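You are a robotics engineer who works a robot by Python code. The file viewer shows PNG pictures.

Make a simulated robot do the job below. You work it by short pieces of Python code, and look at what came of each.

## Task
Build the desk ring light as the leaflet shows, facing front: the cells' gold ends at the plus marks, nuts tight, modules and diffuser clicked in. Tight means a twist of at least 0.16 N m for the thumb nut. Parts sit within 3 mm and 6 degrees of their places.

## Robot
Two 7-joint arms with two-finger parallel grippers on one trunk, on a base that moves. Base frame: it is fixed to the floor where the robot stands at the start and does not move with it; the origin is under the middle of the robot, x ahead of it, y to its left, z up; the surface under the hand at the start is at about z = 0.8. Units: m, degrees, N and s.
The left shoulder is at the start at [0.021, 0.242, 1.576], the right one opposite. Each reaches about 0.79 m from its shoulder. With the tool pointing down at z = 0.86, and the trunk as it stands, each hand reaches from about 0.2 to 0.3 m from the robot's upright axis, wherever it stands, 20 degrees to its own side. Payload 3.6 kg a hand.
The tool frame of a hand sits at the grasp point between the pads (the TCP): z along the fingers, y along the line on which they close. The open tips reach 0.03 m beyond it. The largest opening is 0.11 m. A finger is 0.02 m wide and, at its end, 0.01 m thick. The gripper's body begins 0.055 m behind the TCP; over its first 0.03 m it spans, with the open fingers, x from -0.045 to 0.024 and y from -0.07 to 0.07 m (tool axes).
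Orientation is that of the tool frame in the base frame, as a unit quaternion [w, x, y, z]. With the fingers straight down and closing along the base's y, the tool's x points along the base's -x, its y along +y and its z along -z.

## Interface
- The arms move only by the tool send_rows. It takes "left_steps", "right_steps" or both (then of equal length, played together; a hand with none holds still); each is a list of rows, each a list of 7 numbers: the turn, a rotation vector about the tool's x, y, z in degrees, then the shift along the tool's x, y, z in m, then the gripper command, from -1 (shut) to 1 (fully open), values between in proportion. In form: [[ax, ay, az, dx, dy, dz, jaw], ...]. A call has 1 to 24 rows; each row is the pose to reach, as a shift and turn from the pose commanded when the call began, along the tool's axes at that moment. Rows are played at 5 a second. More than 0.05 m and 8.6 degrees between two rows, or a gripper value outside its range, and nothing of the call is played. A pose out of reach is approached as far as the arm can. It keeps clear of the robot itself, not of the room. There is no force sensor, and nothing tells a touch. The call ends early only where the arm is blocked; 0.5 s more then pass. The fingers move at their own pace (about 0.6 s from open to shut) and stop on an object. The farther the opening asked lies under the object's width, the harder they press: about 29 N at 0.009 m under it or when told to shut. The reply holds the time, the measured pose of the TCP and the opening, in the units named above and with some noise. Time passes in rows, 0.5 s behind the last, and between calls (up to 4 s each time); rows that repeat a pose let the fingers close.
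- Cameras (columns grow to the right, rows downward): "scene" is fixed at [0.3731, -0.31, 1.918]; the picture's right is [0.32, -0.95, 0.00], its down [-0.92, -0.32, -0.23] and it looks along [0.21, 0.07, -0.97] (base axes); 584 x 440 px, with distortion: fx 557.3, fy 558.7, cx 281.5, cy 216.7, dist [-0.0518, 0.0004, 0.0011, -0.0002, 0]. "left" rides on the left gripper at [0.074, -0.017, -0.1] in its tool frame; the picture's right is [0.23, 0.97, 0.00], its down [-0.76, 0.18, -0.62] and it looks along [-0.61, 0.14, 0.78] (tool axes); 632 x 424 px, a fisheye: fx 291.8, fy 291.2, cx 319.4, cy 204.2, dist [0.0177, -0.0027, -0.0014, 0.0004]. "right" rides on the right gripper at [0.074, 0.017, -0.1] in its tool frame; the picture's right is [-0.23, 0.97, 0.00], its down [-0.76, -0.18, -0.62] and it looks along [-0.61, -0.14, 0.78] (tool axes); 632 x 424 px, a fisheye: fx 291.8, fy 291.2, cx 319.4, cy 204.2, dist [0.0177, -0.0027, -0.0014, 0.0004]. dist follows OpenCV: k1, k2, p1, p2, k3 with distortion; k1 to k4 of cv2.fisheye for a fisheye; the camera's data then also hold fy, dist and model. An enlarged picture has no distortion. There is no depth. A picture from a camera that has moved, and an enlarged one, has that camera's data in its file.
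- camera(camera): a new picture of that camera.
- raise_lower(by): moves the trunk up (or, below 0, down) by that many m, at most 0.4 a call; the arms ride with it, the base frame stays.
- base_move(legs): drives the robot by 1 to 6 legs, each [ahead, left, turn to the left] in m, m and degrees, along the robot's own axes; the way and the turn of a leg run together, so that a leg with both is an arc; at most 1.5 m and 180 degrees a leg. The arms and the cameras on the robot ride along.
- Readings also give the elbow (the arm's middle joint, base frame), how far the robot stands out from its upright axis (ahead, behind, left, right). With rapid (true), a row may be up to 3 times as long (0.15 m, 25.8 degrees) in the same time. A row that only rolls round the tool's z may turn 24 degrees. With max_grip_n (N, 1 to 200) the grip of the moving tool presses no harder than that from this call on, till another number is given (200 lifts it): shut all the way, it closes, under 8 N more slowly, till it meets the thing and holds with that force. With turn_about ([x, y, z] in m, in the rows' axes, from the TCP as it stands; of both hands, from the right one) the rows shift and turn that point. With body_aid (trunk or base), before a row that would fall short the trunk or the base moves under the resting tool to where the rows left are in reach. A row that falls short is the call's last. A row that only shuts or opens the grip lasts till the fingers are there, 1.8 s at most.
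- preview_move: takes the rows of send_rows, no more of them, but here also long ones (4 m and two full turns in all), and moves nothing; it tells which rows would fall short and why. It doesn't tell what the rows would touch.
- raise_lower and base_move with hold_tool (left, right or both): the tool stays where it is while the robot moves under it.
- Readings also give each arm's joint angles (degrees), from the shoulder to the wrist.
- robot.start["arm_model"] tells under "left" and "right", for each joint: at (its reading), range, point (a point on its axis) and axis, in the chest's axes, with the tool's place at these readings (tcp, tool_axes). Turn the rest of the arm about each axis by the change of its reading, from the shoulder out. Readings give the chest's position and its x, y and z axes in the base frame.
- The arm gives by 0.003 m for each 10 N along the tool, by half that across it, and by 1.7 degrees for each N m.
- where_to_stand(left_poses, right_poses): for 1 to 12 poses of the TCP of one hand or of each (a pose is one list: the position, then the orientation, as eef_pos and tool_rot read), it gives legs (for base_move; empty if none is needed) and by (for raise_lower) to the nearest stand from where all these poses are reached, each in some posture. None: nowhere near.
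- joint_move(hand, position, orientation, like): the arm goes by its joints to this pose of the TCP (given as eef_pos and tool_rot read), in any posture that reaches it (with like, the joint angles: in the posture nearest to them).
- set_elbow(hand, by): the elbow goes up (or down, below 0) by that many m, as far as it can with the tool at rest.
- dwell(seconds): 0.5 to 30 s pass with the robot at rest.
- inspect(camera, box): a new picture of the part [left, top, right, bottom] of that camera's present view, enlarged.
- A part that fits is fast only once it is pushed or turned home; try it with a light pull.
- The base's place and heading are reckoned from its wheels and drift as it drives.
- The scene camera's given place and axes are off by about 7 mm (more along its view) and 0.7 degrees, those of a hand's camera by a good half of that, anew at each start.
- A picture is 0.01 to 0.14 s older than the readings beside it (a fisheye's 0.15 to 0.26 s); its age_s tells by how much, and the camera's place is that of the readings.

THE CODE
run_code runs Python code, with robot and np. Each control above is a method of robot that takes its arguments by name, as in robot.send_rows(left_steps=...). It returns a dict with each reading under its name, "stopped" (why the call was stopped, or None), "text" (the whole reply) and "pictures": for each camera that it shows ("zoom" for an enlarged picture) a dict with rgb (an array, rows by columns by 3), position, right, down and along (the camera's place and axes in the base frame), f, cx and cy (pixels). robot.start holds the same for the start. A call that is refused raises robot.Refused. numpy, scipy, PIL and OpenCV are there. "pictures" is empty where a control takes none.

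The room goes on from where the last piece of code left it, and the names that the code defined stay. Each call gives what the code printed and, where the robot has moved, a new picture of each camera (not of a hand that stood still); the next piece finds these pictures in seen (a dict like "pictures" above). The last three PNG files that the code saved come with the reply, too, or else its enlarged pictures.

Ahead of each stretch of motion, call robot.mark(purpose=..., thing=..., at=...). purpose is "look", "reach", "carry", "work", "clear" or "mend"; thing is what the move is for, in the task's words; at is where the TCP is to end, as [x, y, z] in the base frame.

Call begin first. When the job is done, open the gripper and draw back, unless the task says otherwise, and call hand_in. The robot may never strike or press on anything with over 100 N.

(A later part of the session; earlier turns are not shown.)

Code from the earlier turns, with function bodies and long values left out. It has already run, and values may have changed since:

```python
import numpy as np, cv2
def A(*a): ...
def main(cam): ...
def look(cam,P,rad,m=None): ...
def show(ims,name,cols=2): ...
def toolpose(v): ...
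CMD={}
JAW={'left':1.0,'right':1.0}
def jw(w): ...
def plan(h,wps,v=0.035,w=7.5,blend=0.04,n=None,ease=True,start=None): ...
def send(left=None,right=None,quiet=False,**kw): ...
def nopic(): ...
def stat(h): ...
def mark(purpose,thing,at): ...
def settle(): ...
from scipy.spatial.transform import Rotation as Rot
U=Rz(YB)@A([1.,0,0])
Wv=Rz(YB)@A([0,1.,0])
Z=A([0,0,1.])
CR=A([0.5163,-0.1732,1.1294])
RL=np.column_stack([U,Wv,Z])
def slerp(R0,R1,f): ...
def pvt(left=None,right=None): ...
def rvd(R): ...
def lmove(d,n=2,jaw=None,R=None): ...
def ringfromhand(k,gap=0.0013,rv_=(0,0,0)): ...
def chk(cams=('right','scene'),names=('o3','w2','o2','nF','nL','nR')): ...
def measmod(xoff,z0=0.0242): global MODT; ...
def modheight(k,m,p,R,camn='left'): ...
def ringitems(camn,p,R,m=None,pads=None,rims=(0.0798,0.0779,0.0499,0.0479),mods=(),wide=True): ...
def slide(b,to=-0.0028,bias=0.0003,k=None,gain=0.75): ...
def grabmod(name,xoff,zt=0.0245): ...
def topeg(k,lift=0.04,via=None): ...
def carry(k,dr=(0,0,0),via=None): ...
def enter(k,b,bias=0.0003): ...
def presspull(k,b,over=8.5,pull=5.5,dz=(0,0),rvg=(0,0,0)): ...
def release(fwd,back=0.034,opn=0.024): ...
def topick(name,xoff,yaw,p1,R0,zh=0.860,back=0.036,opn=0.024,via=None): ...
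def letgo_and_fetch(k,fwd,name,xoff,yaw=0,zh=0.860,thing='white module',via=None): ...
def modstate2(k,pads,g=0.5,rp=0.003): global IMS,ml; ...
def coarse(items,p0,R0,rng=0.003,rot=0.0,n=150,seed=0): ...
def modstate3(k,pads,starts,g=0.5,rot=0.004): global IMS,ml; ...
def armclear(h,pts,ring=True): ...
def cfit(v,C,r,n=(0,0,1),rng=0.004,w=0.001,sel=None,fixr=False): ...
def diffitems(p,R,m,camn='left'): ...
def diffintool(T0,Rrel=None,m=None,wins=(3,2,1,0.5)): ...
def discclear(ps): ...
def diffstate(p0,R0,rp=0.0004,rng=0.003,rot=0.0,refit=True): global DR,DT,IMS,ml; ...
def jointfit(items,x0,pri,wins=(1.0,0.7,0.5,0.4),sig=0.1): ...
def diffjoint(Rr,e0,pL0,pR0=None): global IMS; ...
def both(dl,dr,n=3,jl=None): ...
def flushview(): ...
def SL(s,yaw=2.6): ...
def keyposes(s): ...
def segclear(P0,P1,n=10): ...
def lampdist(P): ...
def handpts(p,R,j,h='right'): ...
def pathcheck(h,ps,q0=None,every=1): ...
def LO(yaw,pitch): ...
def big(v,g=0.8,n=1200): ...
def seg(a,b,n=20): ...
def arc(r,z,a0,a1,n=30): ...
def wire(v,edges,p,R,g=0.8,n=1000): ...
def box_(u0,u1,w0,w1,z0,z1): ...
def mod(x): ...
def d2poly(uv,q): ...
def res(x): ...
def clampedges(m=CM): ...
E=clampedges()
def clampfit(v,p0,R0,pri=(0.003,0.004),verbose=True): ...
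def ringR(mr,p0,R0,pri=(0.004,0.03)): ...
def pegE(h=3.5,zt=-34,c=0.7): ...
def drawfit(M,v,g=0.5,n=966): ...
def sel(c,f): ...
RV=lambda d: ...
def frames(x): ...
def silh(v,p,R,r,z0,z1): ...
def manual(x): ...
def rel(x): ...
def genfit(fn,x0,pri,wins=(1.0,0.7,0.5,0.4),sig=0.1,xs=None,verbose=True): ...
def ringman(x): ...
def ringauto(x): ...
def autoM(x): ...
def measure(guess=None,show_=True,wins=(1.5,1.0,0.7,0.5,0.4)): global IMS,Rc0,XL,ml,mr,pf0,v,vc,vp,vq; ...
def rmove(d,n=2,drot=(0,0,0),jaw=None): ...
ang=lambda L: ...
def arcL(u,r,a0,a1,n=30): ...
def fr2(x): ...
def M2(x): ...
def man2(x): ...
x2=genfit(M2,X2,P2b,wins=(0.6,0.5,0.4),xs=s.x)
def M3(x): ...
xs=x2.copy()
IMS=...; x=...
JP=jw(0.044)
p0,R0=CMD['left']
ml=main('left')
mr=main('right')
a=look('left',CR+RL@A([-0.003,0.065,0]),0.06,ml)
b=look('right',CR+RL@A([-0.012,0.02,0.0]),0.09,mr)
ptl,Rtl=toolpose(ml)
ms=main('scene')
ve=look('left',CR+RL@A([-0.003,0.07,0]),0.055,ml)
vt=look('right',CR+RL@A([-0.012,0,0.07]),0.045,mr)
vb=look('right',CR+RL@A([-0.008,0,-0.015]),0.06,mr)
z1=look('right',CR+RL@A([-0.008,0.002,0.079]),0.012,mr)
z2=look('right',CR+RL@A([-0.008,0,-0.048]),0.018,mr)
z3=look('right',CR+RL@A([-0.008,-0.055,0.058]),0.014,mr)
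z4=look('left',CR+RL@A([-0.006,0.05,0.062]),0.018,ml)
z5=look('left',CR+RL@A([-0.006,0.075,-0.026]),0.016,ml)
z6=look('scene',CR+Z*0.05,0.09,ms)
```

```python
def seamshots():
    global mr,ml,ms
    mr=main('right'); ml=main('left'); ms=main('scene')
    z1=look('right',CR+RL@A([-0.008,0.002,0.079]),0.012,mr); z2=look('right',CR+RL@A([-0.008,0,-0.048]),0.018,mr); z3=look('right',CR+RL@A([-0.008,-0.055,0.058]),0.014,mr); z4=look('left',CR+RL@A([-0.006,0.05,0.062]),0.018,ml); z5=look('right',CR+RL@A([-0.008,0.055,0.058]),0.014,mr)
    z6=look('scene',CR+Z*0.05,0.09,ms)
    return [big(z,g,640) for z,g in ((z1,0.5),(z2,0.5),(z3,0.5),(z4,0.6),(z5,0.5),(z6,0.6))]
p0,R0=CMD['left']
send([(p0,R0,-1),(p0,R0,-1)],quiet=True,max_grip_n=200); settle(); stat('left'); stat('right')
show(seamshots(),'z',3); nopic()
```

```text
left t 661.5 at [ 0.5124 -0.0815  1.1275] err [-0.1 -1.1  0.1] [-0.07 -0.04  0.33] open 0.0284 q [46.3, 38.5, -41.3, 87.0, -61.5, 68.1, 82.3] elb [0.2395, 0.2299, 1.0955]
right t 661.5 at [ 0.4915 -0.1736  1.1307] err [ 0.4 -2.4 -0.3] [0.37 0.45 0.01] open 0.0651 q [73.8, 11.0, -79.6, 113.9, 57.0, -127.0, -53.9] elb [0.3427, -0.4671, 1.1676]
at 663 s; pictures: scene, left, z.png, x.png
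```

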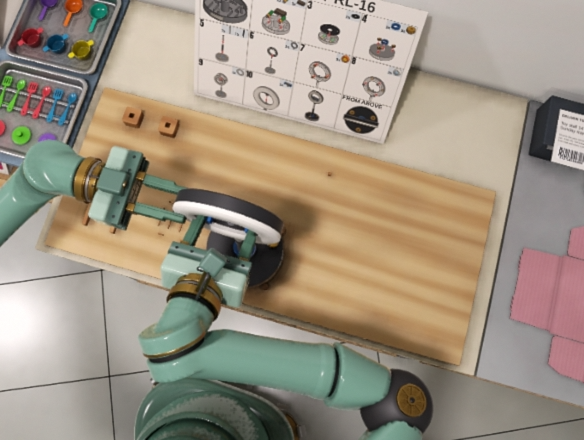

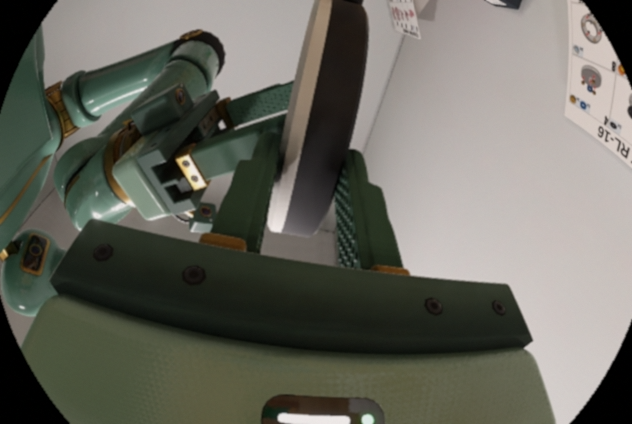

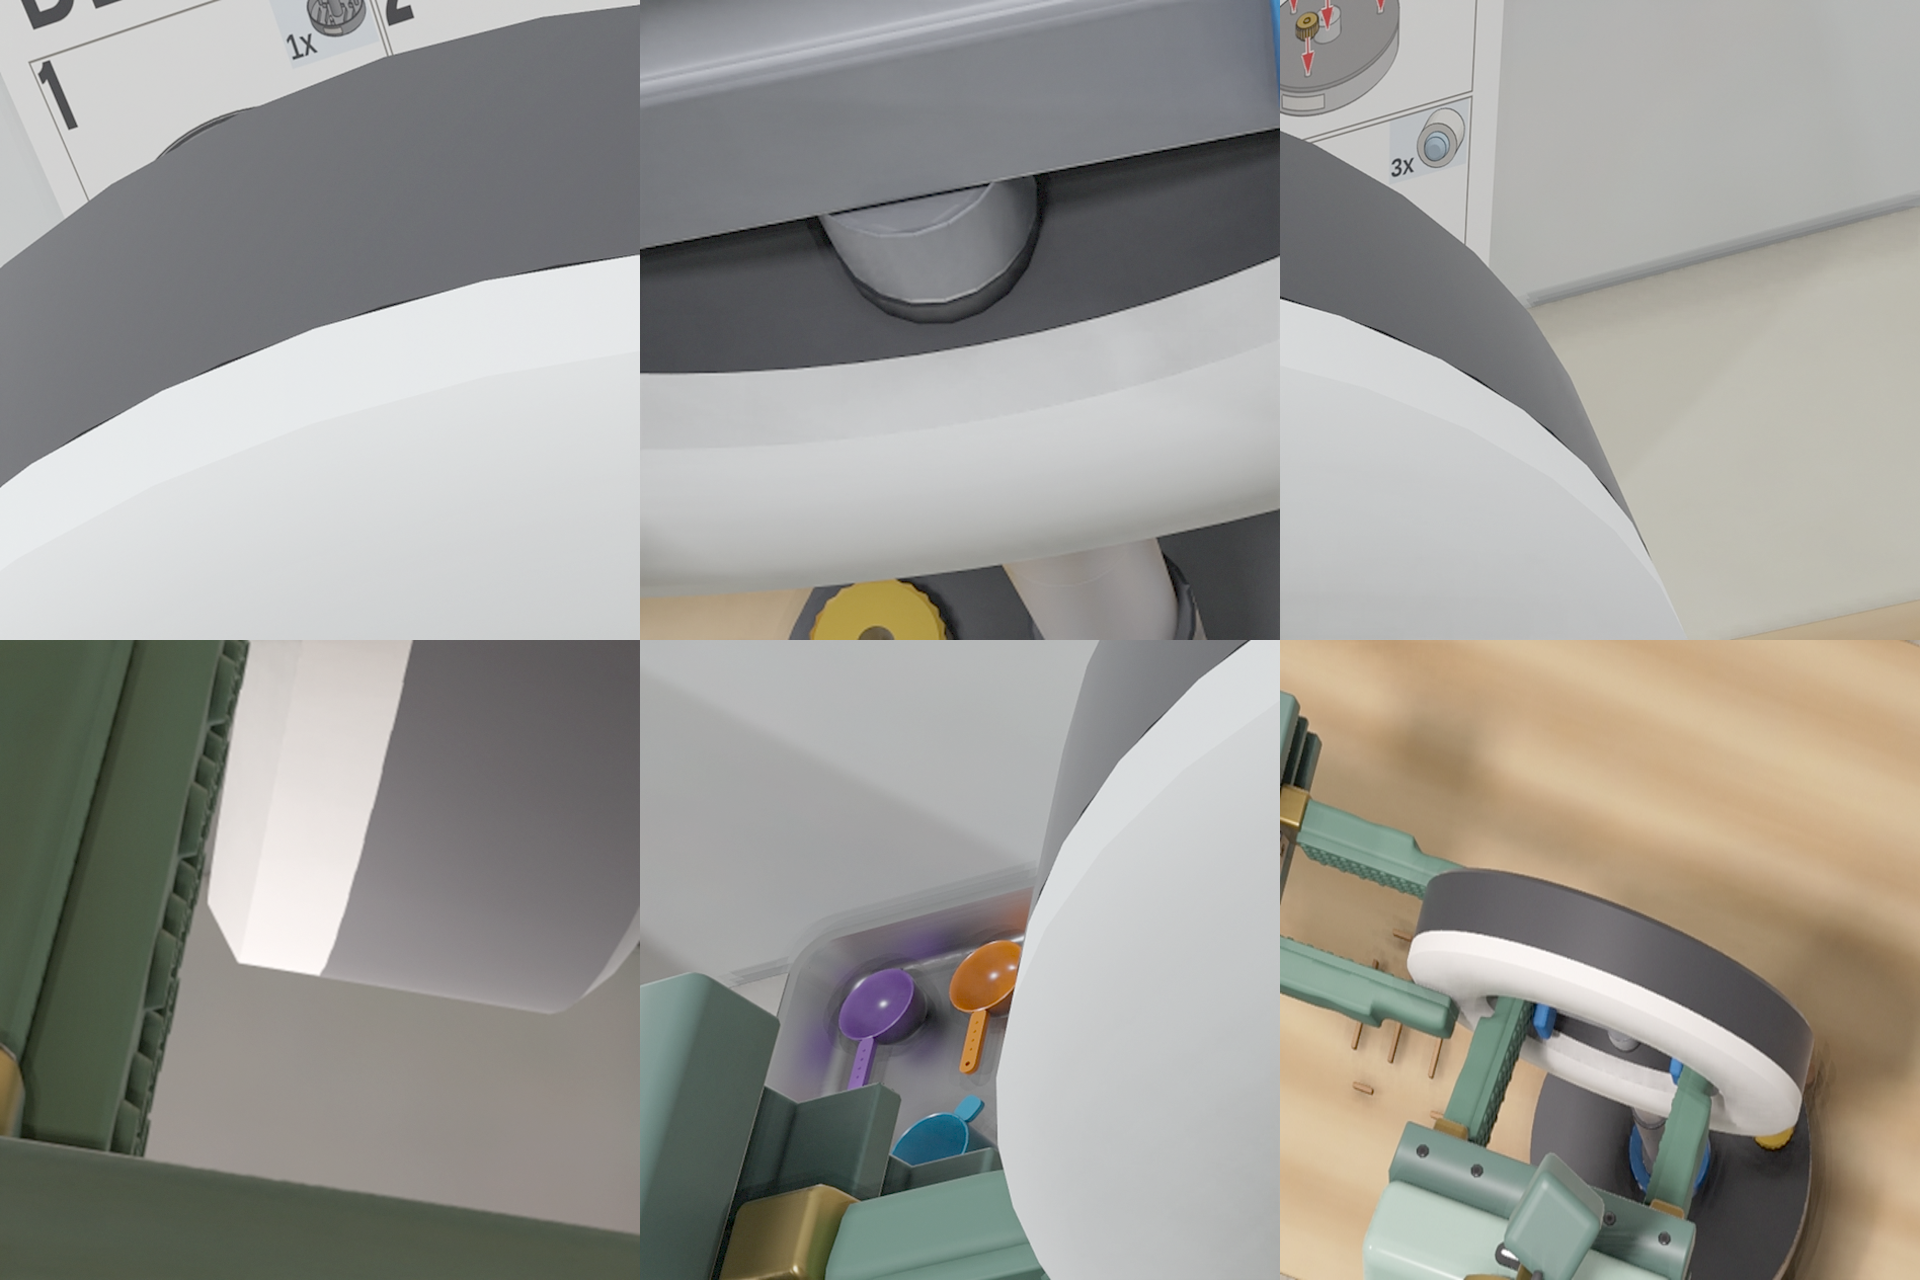

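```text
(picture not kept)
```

```python
pt,Rt=toolpose(mr)
vt=look('right',CR+RL@A([-0.012,0,0.07]),0.045,mr); vb=look('right',CR+RL@A([-0.008,0,-0.015]),0.06,mr)
def M4(x):
    pr_=CR+RL@x[:3]*1e-3; Rr=RL@RV(x[3:6]); M=[]
    def add(nm,vv,e_): M.append((nm,vv,pr_+e_[0]@Rr.T,e_[1]@Rr.T))
    add('ob',vt,arcL(8.0,79.9,55,125)); add('of',vt,arcL(-10,79.9,55,125)); add('if',vb,arcL(-10,48,238,300)); add('ifl',vb,arcL(-10,48,-5,12,8)); add('df',vb,arcL(-15.3,48,50,130))
    return M
x4=genfit(M4,A([1.5,2,-1.2,-0.3,0.3,0.3]),A([2,2,2,0.3,0.7,1.5]),wins=(1.6,1.0,0.6,0.4)); print(np.round(x4,2))
pr_,Rr=CR+RL@x4[:3]*1e-3,RL@RV(x4[3:6]); tin=(pt-pr_)@Rr*1e3; print('TCP in ring',np.round(tin,1))
p0,R0=CMD['right']; off=p0-pt; Rlev=SL(0,2.6+x4[5]); Rlc=Rlev@Rt.T@R0
a1=p0-R0[:,2]*0.032-Wv*tin[1]*1e-3
Plev=pr_+Rr@A([-0.057,0,-0.0035])+off
JO=JAW['right']; J2=jw(0.068)
ps=plan('right',[(a1,R0,JO)],n=3,ease=False)
ps=[(p0+Z*0.0015-R0[:,2]*0.004-Wv*tin[1]*1e-3,R0,JO)]+ps
tipA=a1+R0[:,2]*0.03; tipB=Plev+Rlc[:,2]*0.03
for a in (0.2,0.43,0.66,0.87,1.0):
    R=slerp(R0,Rlc,a); ps.append((tipA+(tipB-tipA)*a-R[:,2]*0.03,R,J2))
print(pvt(right=ps)); print([np.round((p-off+R[:,2]*0.03-pr_)@Rr*1e3,1).tolist() for p,R,j in ps])
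show([drawfit(M4(x4),vt,0.55),drawfit(M4(x4),vb,0.55)],'z',2); nopic()
```

```text
ob:96%/0.01 of:96%/-0.01 if:100%/-0.00 ifl:75%/0.04 df:0%/0.35
[ 0.87  1.04 -1.53 -0.3  -0.   -0.01]
TCP in ring [-27.3  -0.3   2.8]
every row is in reach
[[-4.7, 0.2, -8.6], [-10.5, -0.1, -6.8], [-19.7, -0.0, -1.5], [-29.0, -0.0, 3.8], [-28.6, -0.0, 2.4], [-28.1, -0.1, 0.7], [-27.7, -0.1, -0.9], [-27.3, -0.1, -2.4], [-27.0, -0.1, -3.3]]
at 666 s; pictures: scene, left, z.png, x.png
```

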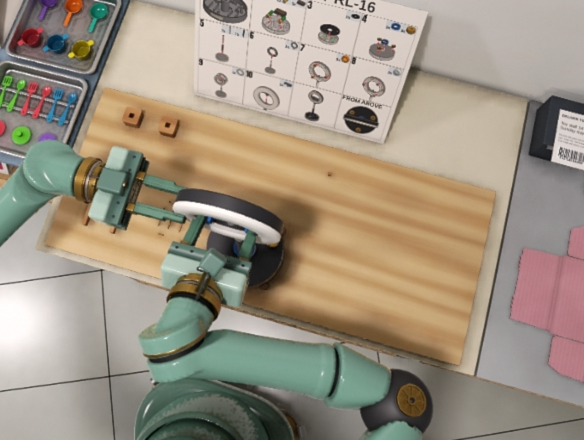

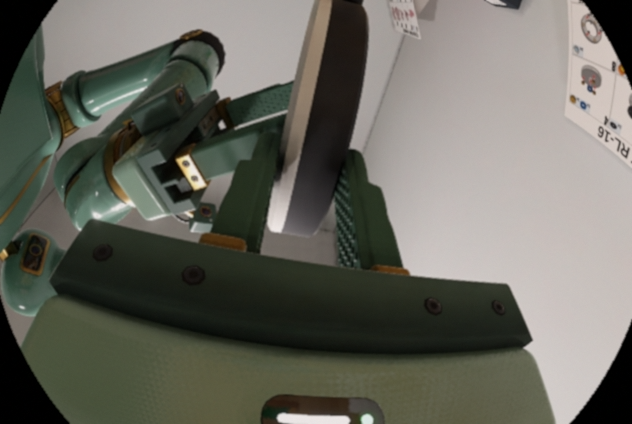

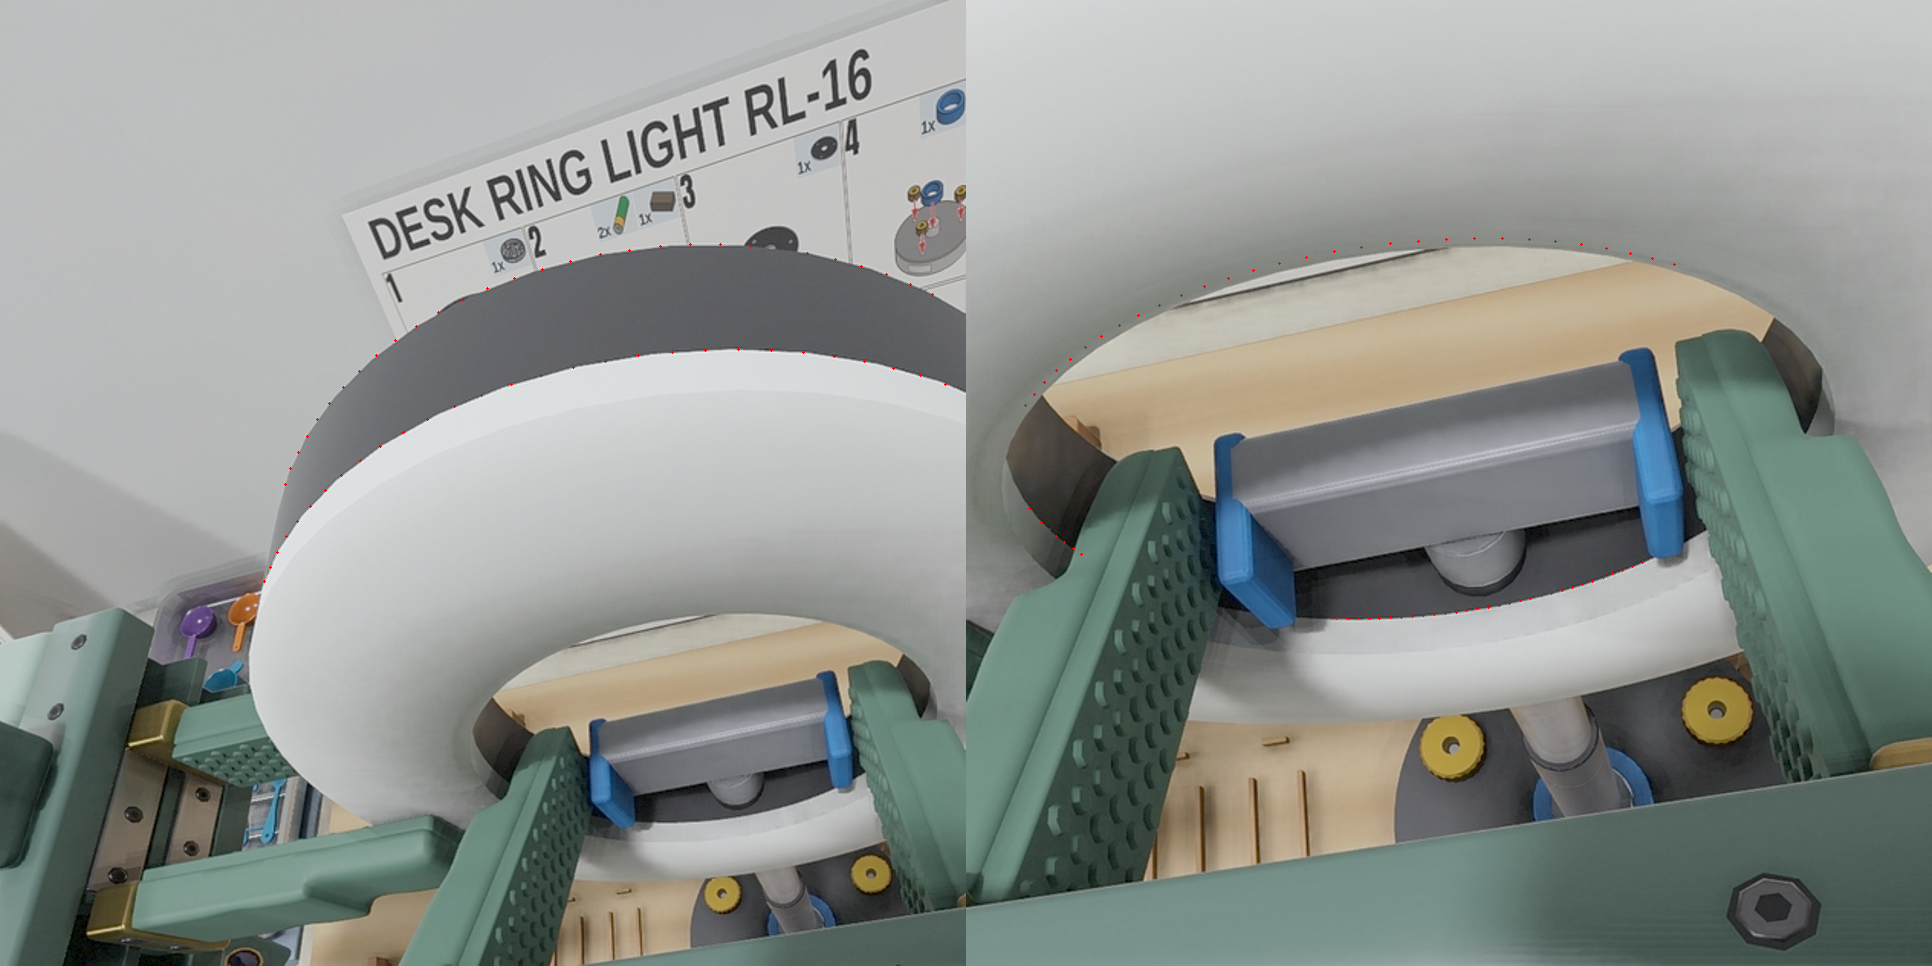

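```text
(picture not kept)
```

```python
mark('mend','phone clamp',(Plev+U*0.028).tolist())
send(right=ps,quiet=True); settle(); stat('right'); stat('left')
mr=main('right'); pt,Rt=toolpose(mr)
def ringfront(p0,R0,wins=(2.0,1.2,0.6,0.4)):
    global mr,vb,vt
    mr=main('right'); vb=look('right',p0+RL@A([-0.005,0,-0.008]),0.058,mr); vt=look('right',p0+RL@A([-0.005,0,-0.035]),0.03,mr)
    def M5(x):
        pr_=CR+RL@x[:3]*1e-3; Rr=RL@RV(x[3:6]); M=[]
        def add(nm,vv,e_): M.append((nm,vv,pr_+e_[0]@Rr.T,e_[1]@Rr.T))
        add('sb',vb,arcL(-10,48,235,262,14)); add('sb2',vb,arcL(-10,48,280,310,14)); add('sl',vb,arcL(-10,48,5,35,14)); add('sr',vb,arcL(-10,48,145,170,12))
        add('bl',vb,arcL(8,48,-8,22,14)); add('br',vb,arcL(8,48,160,185,14)); add('df',vb,arcL(-16,48,60,120))
        return M
    x=genfit(M5,np.r_[(p0-CR)@RL*1e3,np.degrees(Rot.from_matrix(RL.T@R0).as_rotvec())],A([2,2,2,0.2,0.4,0.5]),wins=wins)
    pr_,Rr=CR+RL@x[:3]*1e-3,RL@RV(x[3:6]); pt,Rt=toolpose(mr)
    print('ring',np.round(x,2),'TCP in ring',np.round((pt-pr_)@Rr*1e3,2),'turn',np.round(np.degrees(Rot.from_matrix(Rr.T@Rt@SL(0,0).T).as_rotvec()),2))
    return pr_,Rr,drawfit(M5(x),vb,0.55)
pr2,Rr2,im=ringfront(pr_,Rr)
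Eall=list(E.values())
show([im,wire(vb,Eall,pr2+Rr2@A([0,0,-0.0441]),Rr2,0.6,966)],'z',2); nopic()
```

```text
right t 669.0 at [ 0.4626 -0.1735  1.1241] err [ 1.2 -1.2 -0.6] [ 0.5   0.54 -0.13] open 0.0677 q [72.5, 10.7, -100.3, 116.4, 24.6, -134.1, -37.4] elb [0.3378, -0.4631, 1.1506]
left t 669.0 at [ 0.5125 -0.0814  1.1276] err [-0.  -1.1  0.2] [-0.03 -0.04  0.33] open 0.0284 q [46.4, 38.6, -41.3, 87.0, -61.5, 68.1, 82.4] elb [0.2395, 0.2299, 1.0955]
sb:100%/-0.01 sb2:100%/0.02 sl:100%/0.01 sr:58%/0.06 bl:100%/-0.02 br:85%/-0.02 df:100%/-0.01
ring [ 1.23  2.28 -1.57 -0.3   0.    0.05] TCP in ring [-56.36  -0.02  -3.76] turn [ 0.49  0.09 -0.39]
at 670 s; pictures: scene, right, left, z.png, x.png
```

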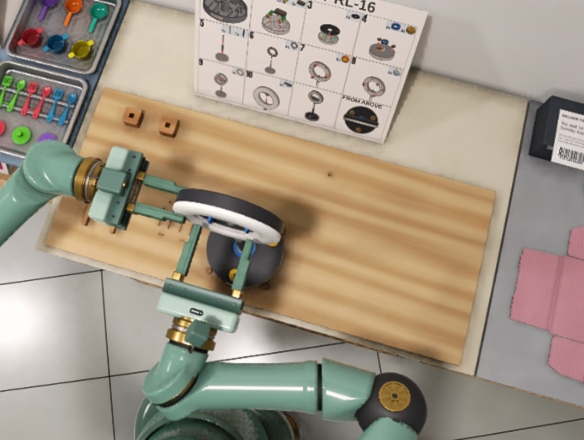

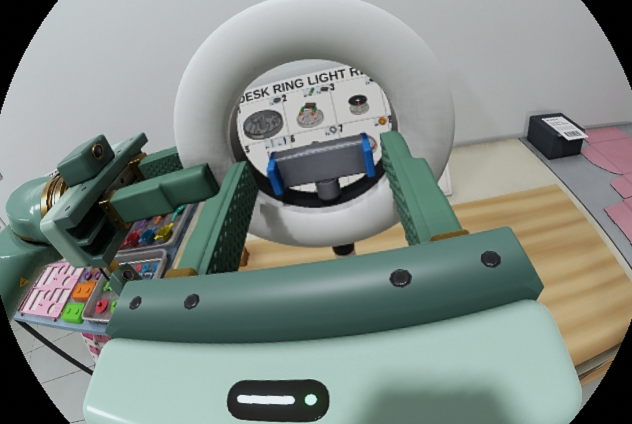

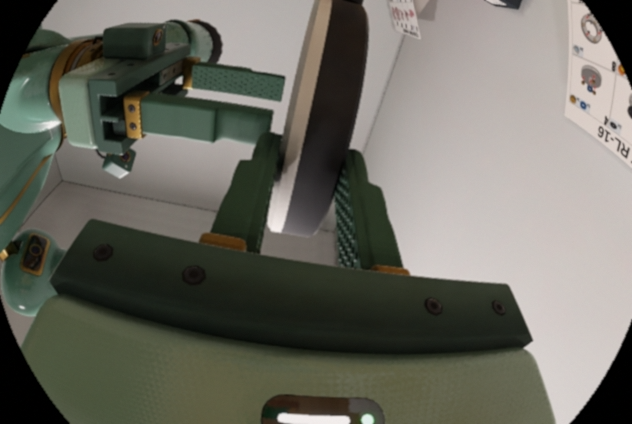

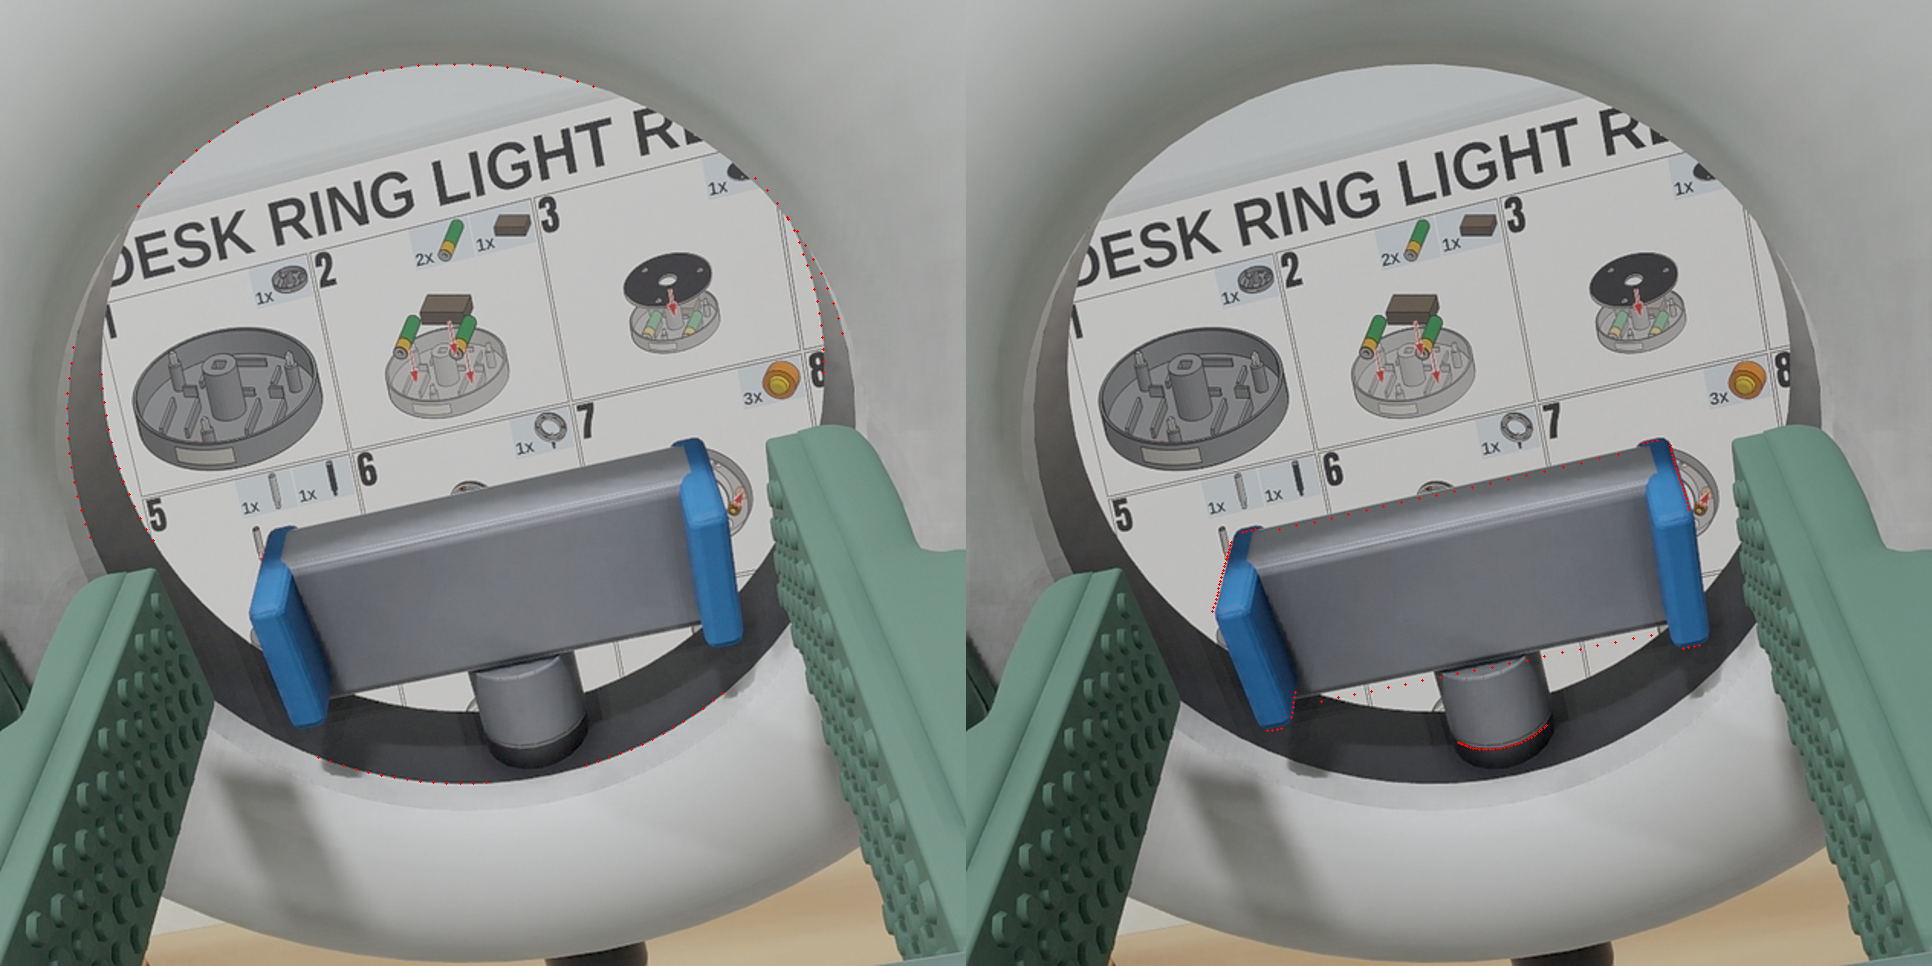

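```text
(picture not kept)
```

```python
p0,R0=CMD['right']; J=JAW['right']
send(right=[(p0+RL@A(d)*1e-3,R0,J) for d in [(3,0.5,0.7),(10,0.6,0.8),(18,0.6,0.6),(24,0.6,0.4),(26,0.6,0.3)]],quiet=True); settle(); stat('right')
pr2,Rr2,im=ringfront(pr2,Rr2)
show([im,big(look('right',pr2+Z*-0.015,0.05,mr),0.6,966)],'z',2); nopic()
```

```text
right t 673.9 at [ 0.4886 -0.1729  1.126 ] err [ 1.2 -2.3  1.1] [ 0.43  0.49 -0.11] open 0.0677 q [77.0, 10.6, -102.2, 112.4, 25.5, -128.3, -36.7] elb [0.3457, -0.4634, 1.1734]
sb:92%/-0.02 sb2:100%/0.02 sl:85%/-0.00 sr:50%/0.13 bl:57%/-0.03 br:71%/0.00 df:83%/-0.01
ring [ 1.06  1.75 -0.8  -0.3  -0.04  0.2 ] TCP in ring [-30.34   0.04  -2.53] turn [ 0.42  0.08 -0.52]
at 675 s; pictures: scene, right, left, z.png, x.png
```

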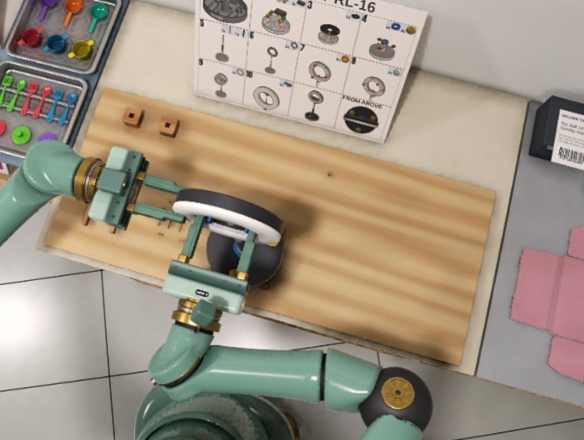

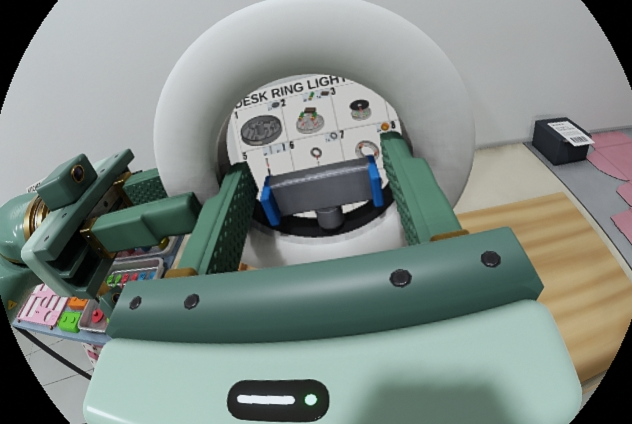

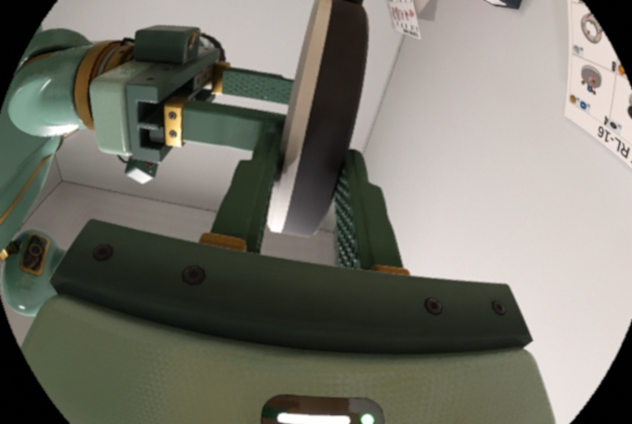

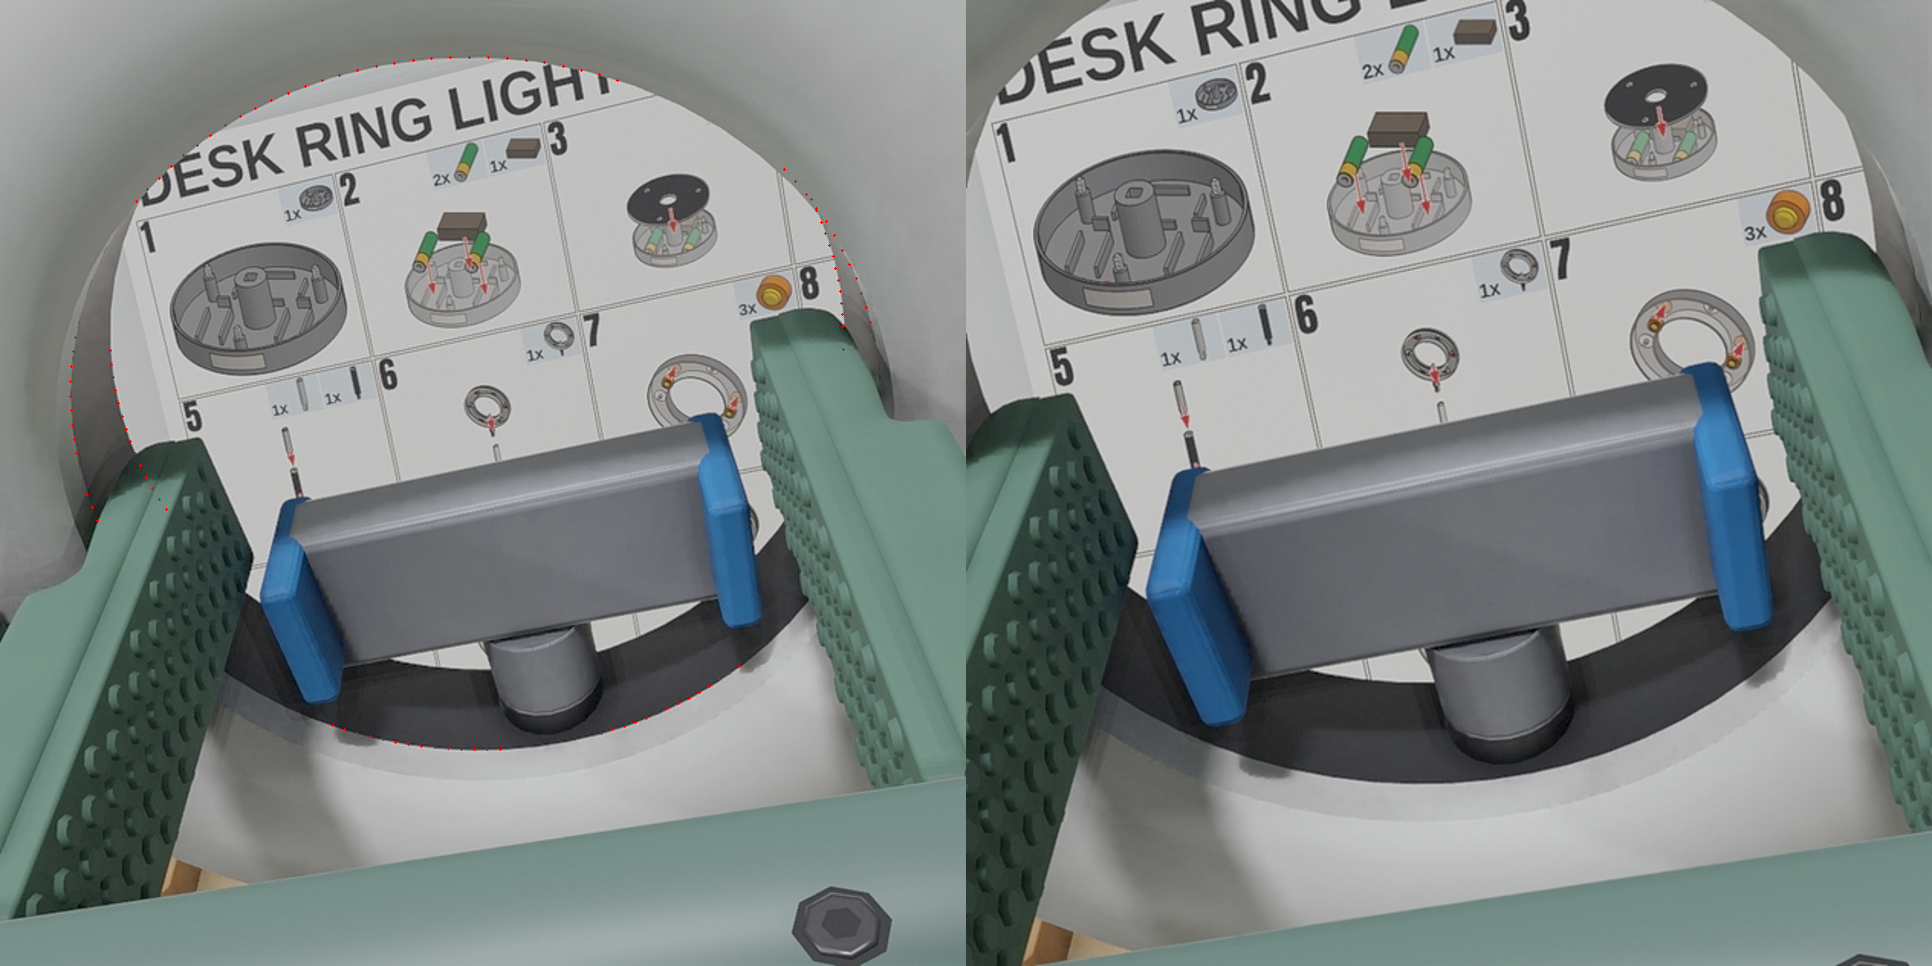

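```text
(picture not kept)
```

```python
p0,R0=CMD['right']; J=JAW['right']; JC=jw(0.055)
send(right=[(p0+Z*-0.0007,R0,J),(p0+Z*-0.0007,R0,JC),(p0+Z*-0.0007,R0,JC)]+[(p0+Z*z_*1e-3,R0,JC) for z_ in (2,6,10,12.3)],quiet=True); settle(); stat('right')
pr2,Rr2,im=ringfront(pr2,Rr2)
vz=look('right',pr2+Z*-0.03,0.025,mr)
show([im,big(vz,0.6,966)],'z',2); nopic()
```

```text
right t 679.6 at [ 0.489  -0.1726  1.1366] err [ 1.6 -2.1 -0.7] [ 0.34  0.57 -0.13] open 0.0609 q [77.6, 10.7, -100.6, 113.4, 26.6, -128.9, -38.0] elb [0.347, -0.4661, 1.173]
sb:100%/-0.01 sb2:100%/0.00 sl:21%/0.00 sr:25%/0.02 bl:14%/-0.02 br:64%/-0.00 df:76%/0.01
ring [ 1.65  1.15 -2.56 -0.3  -0.02  0.1 ] TCP in ring [-30.61   0.76   9.74] turn [ 0.33  0.14 -0.45]
at 681 s; pictures: scene, right, left, z.png, x.png
```

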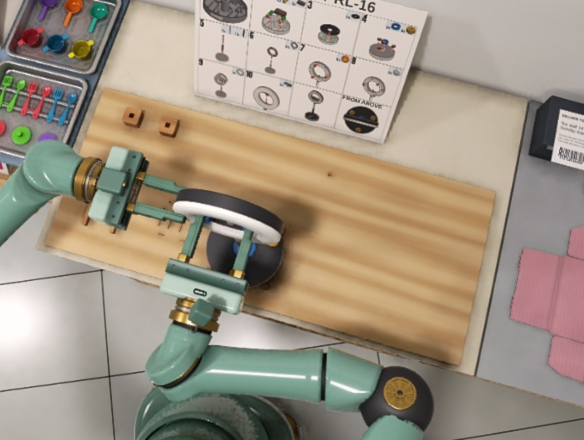

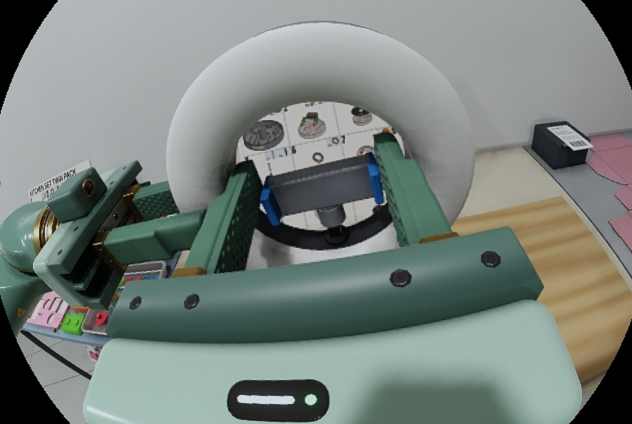

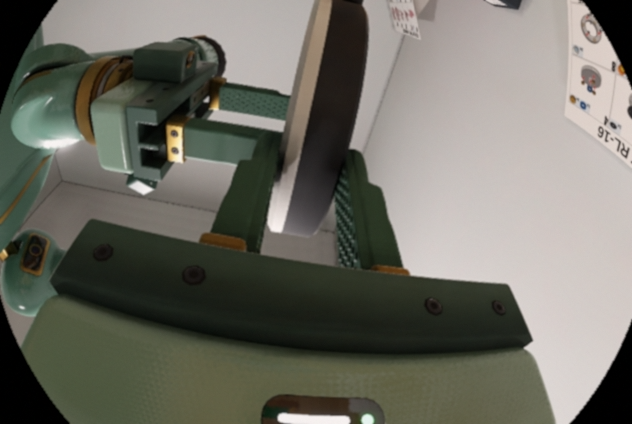

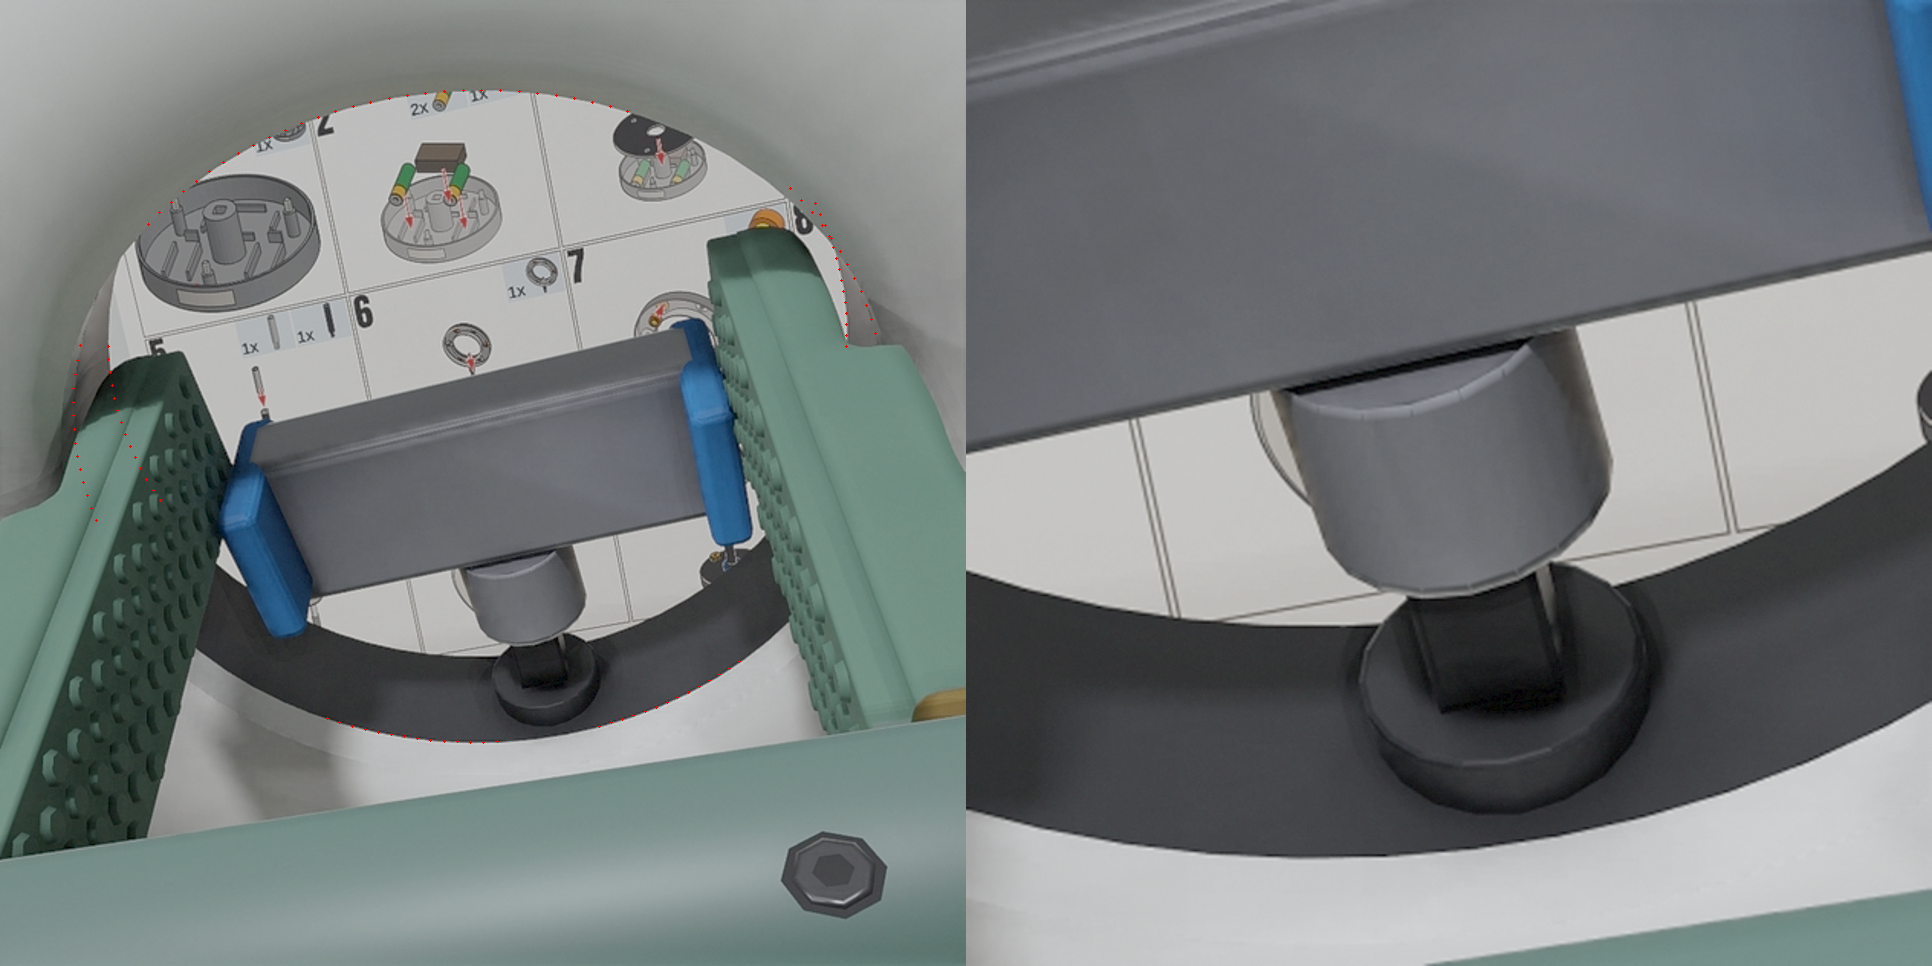

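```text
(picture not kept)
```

```python
p0,R0=CMD['right']; J=JAW['right']
mark('work','phone clamp',(p0-Z*0.0135).tolist())
send(right=[(p0+RL@A(d)*1e-3,R0,J) for d in [(0.1,-0.3,-1),(0.1,-0.4,-3),(0.1,-0.4,-5),(0.1,-0.4,-7)]],quiet=True); settle(); stat('right'); stat('left')
pr2,Rr2,im=ringfront(pr2,Rr2)
vz=look('right',pr2+Z*-0.03,0.025,mr)
show([im,big(vz,0.6,966)],'z',2); nopic()
```

```text
right t 683.0 at [ 0.4888 -0.1732  1.1292] err [ 1.4 -2.3 -1.1] [ 0.55  0.6  -0.14] open 0.0609 q [77.0, 10.6, -101.5, 112.8, 25.5, -128.4, -37.4] elb [0.3444, -0.463, 1.1731]
left t 683.0 at [ 0.511  -0.0832  1.1265] err [-1.5 -2.8 -0.9] [0.06 0.15 0.07] open 0.0284 q [46.5, 38.5, -41.4, 87.0, -61.5, 68.2, 82.4] elb [0.2397, 0.2272, 1.0976]
sb:100%/-0.02 sb2:100%/0.01 sl:78%/-0.00 sr:41%/0.04 bl:50%/-0.02 br:78%/0.01 df:56%/0.00
ring [ 1.44  0.24 -2.21 -0.3   0.13 -0.08] TCP in ring [-30.47   0.99   1.95] turn [ 0.55  0.01 -0.27]
at 685 s; pictures: scene, right, left, z.png, x.png
```

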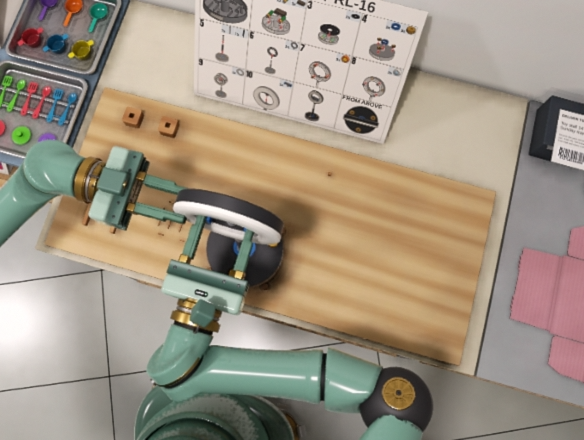

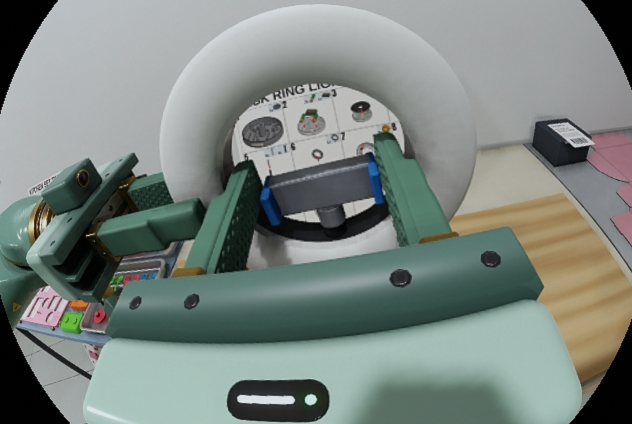

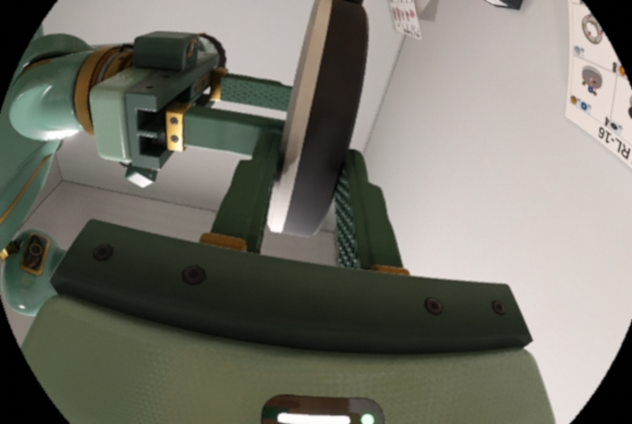

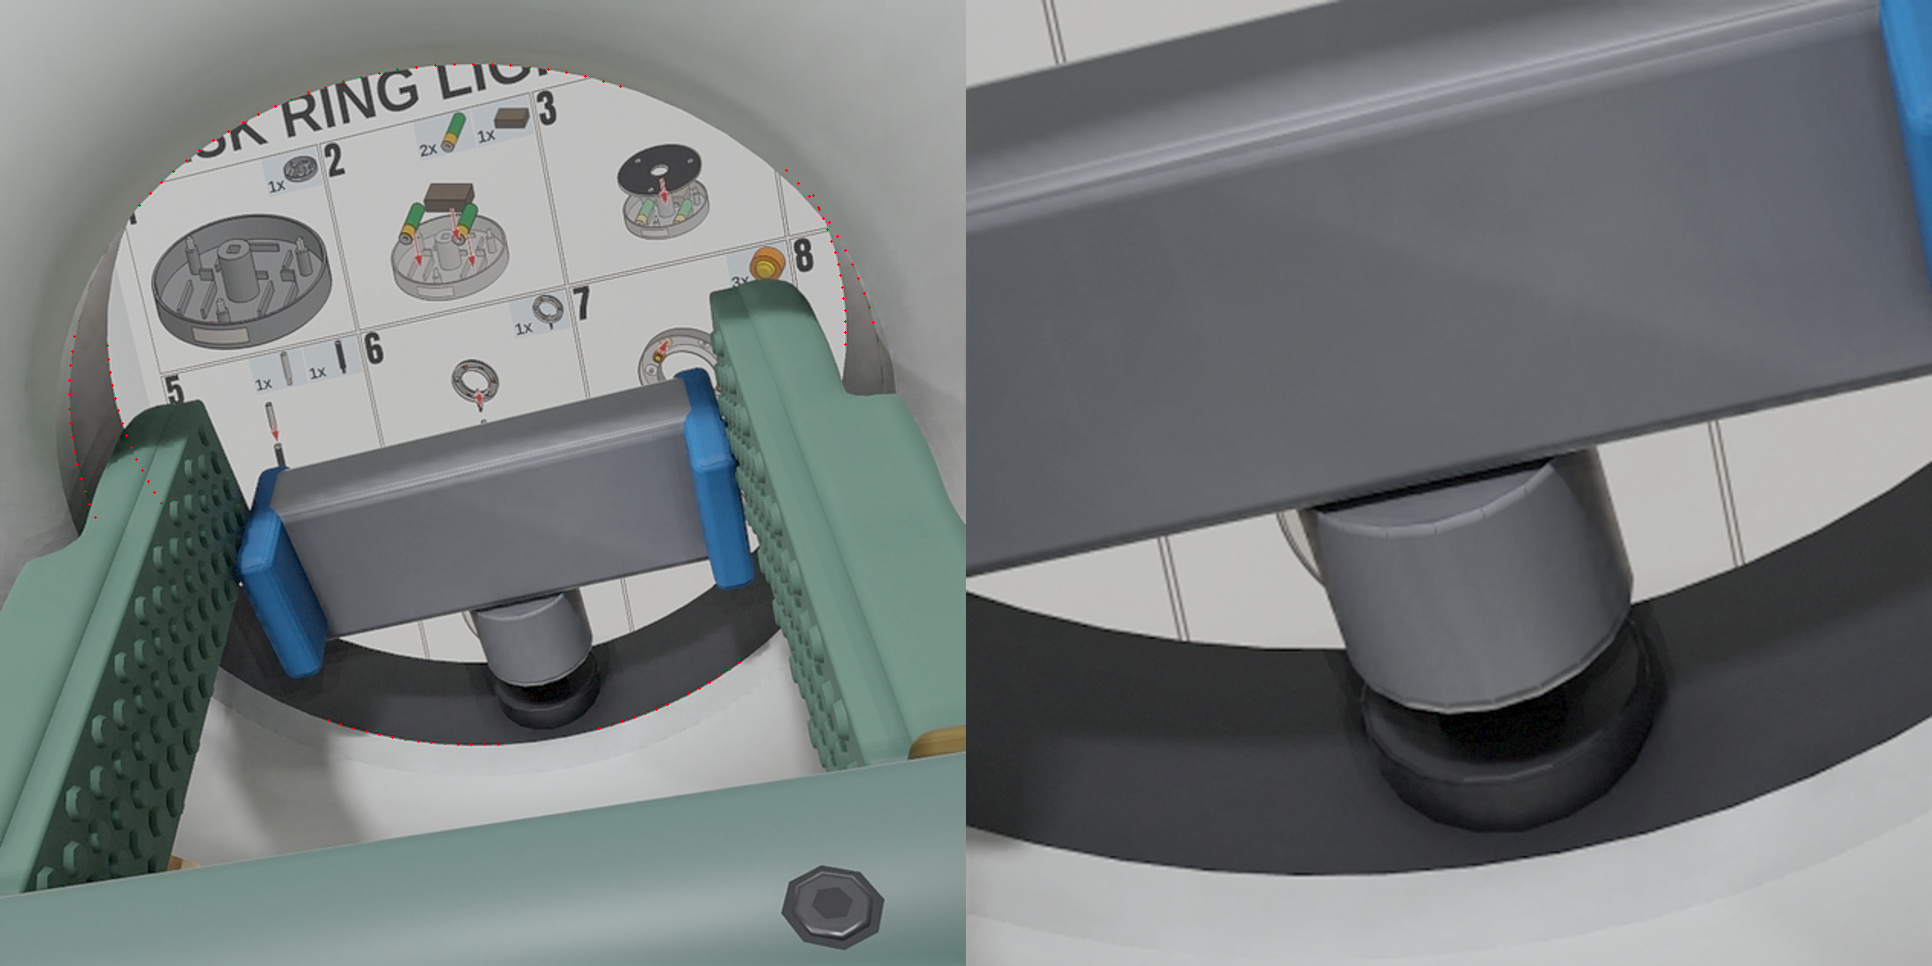

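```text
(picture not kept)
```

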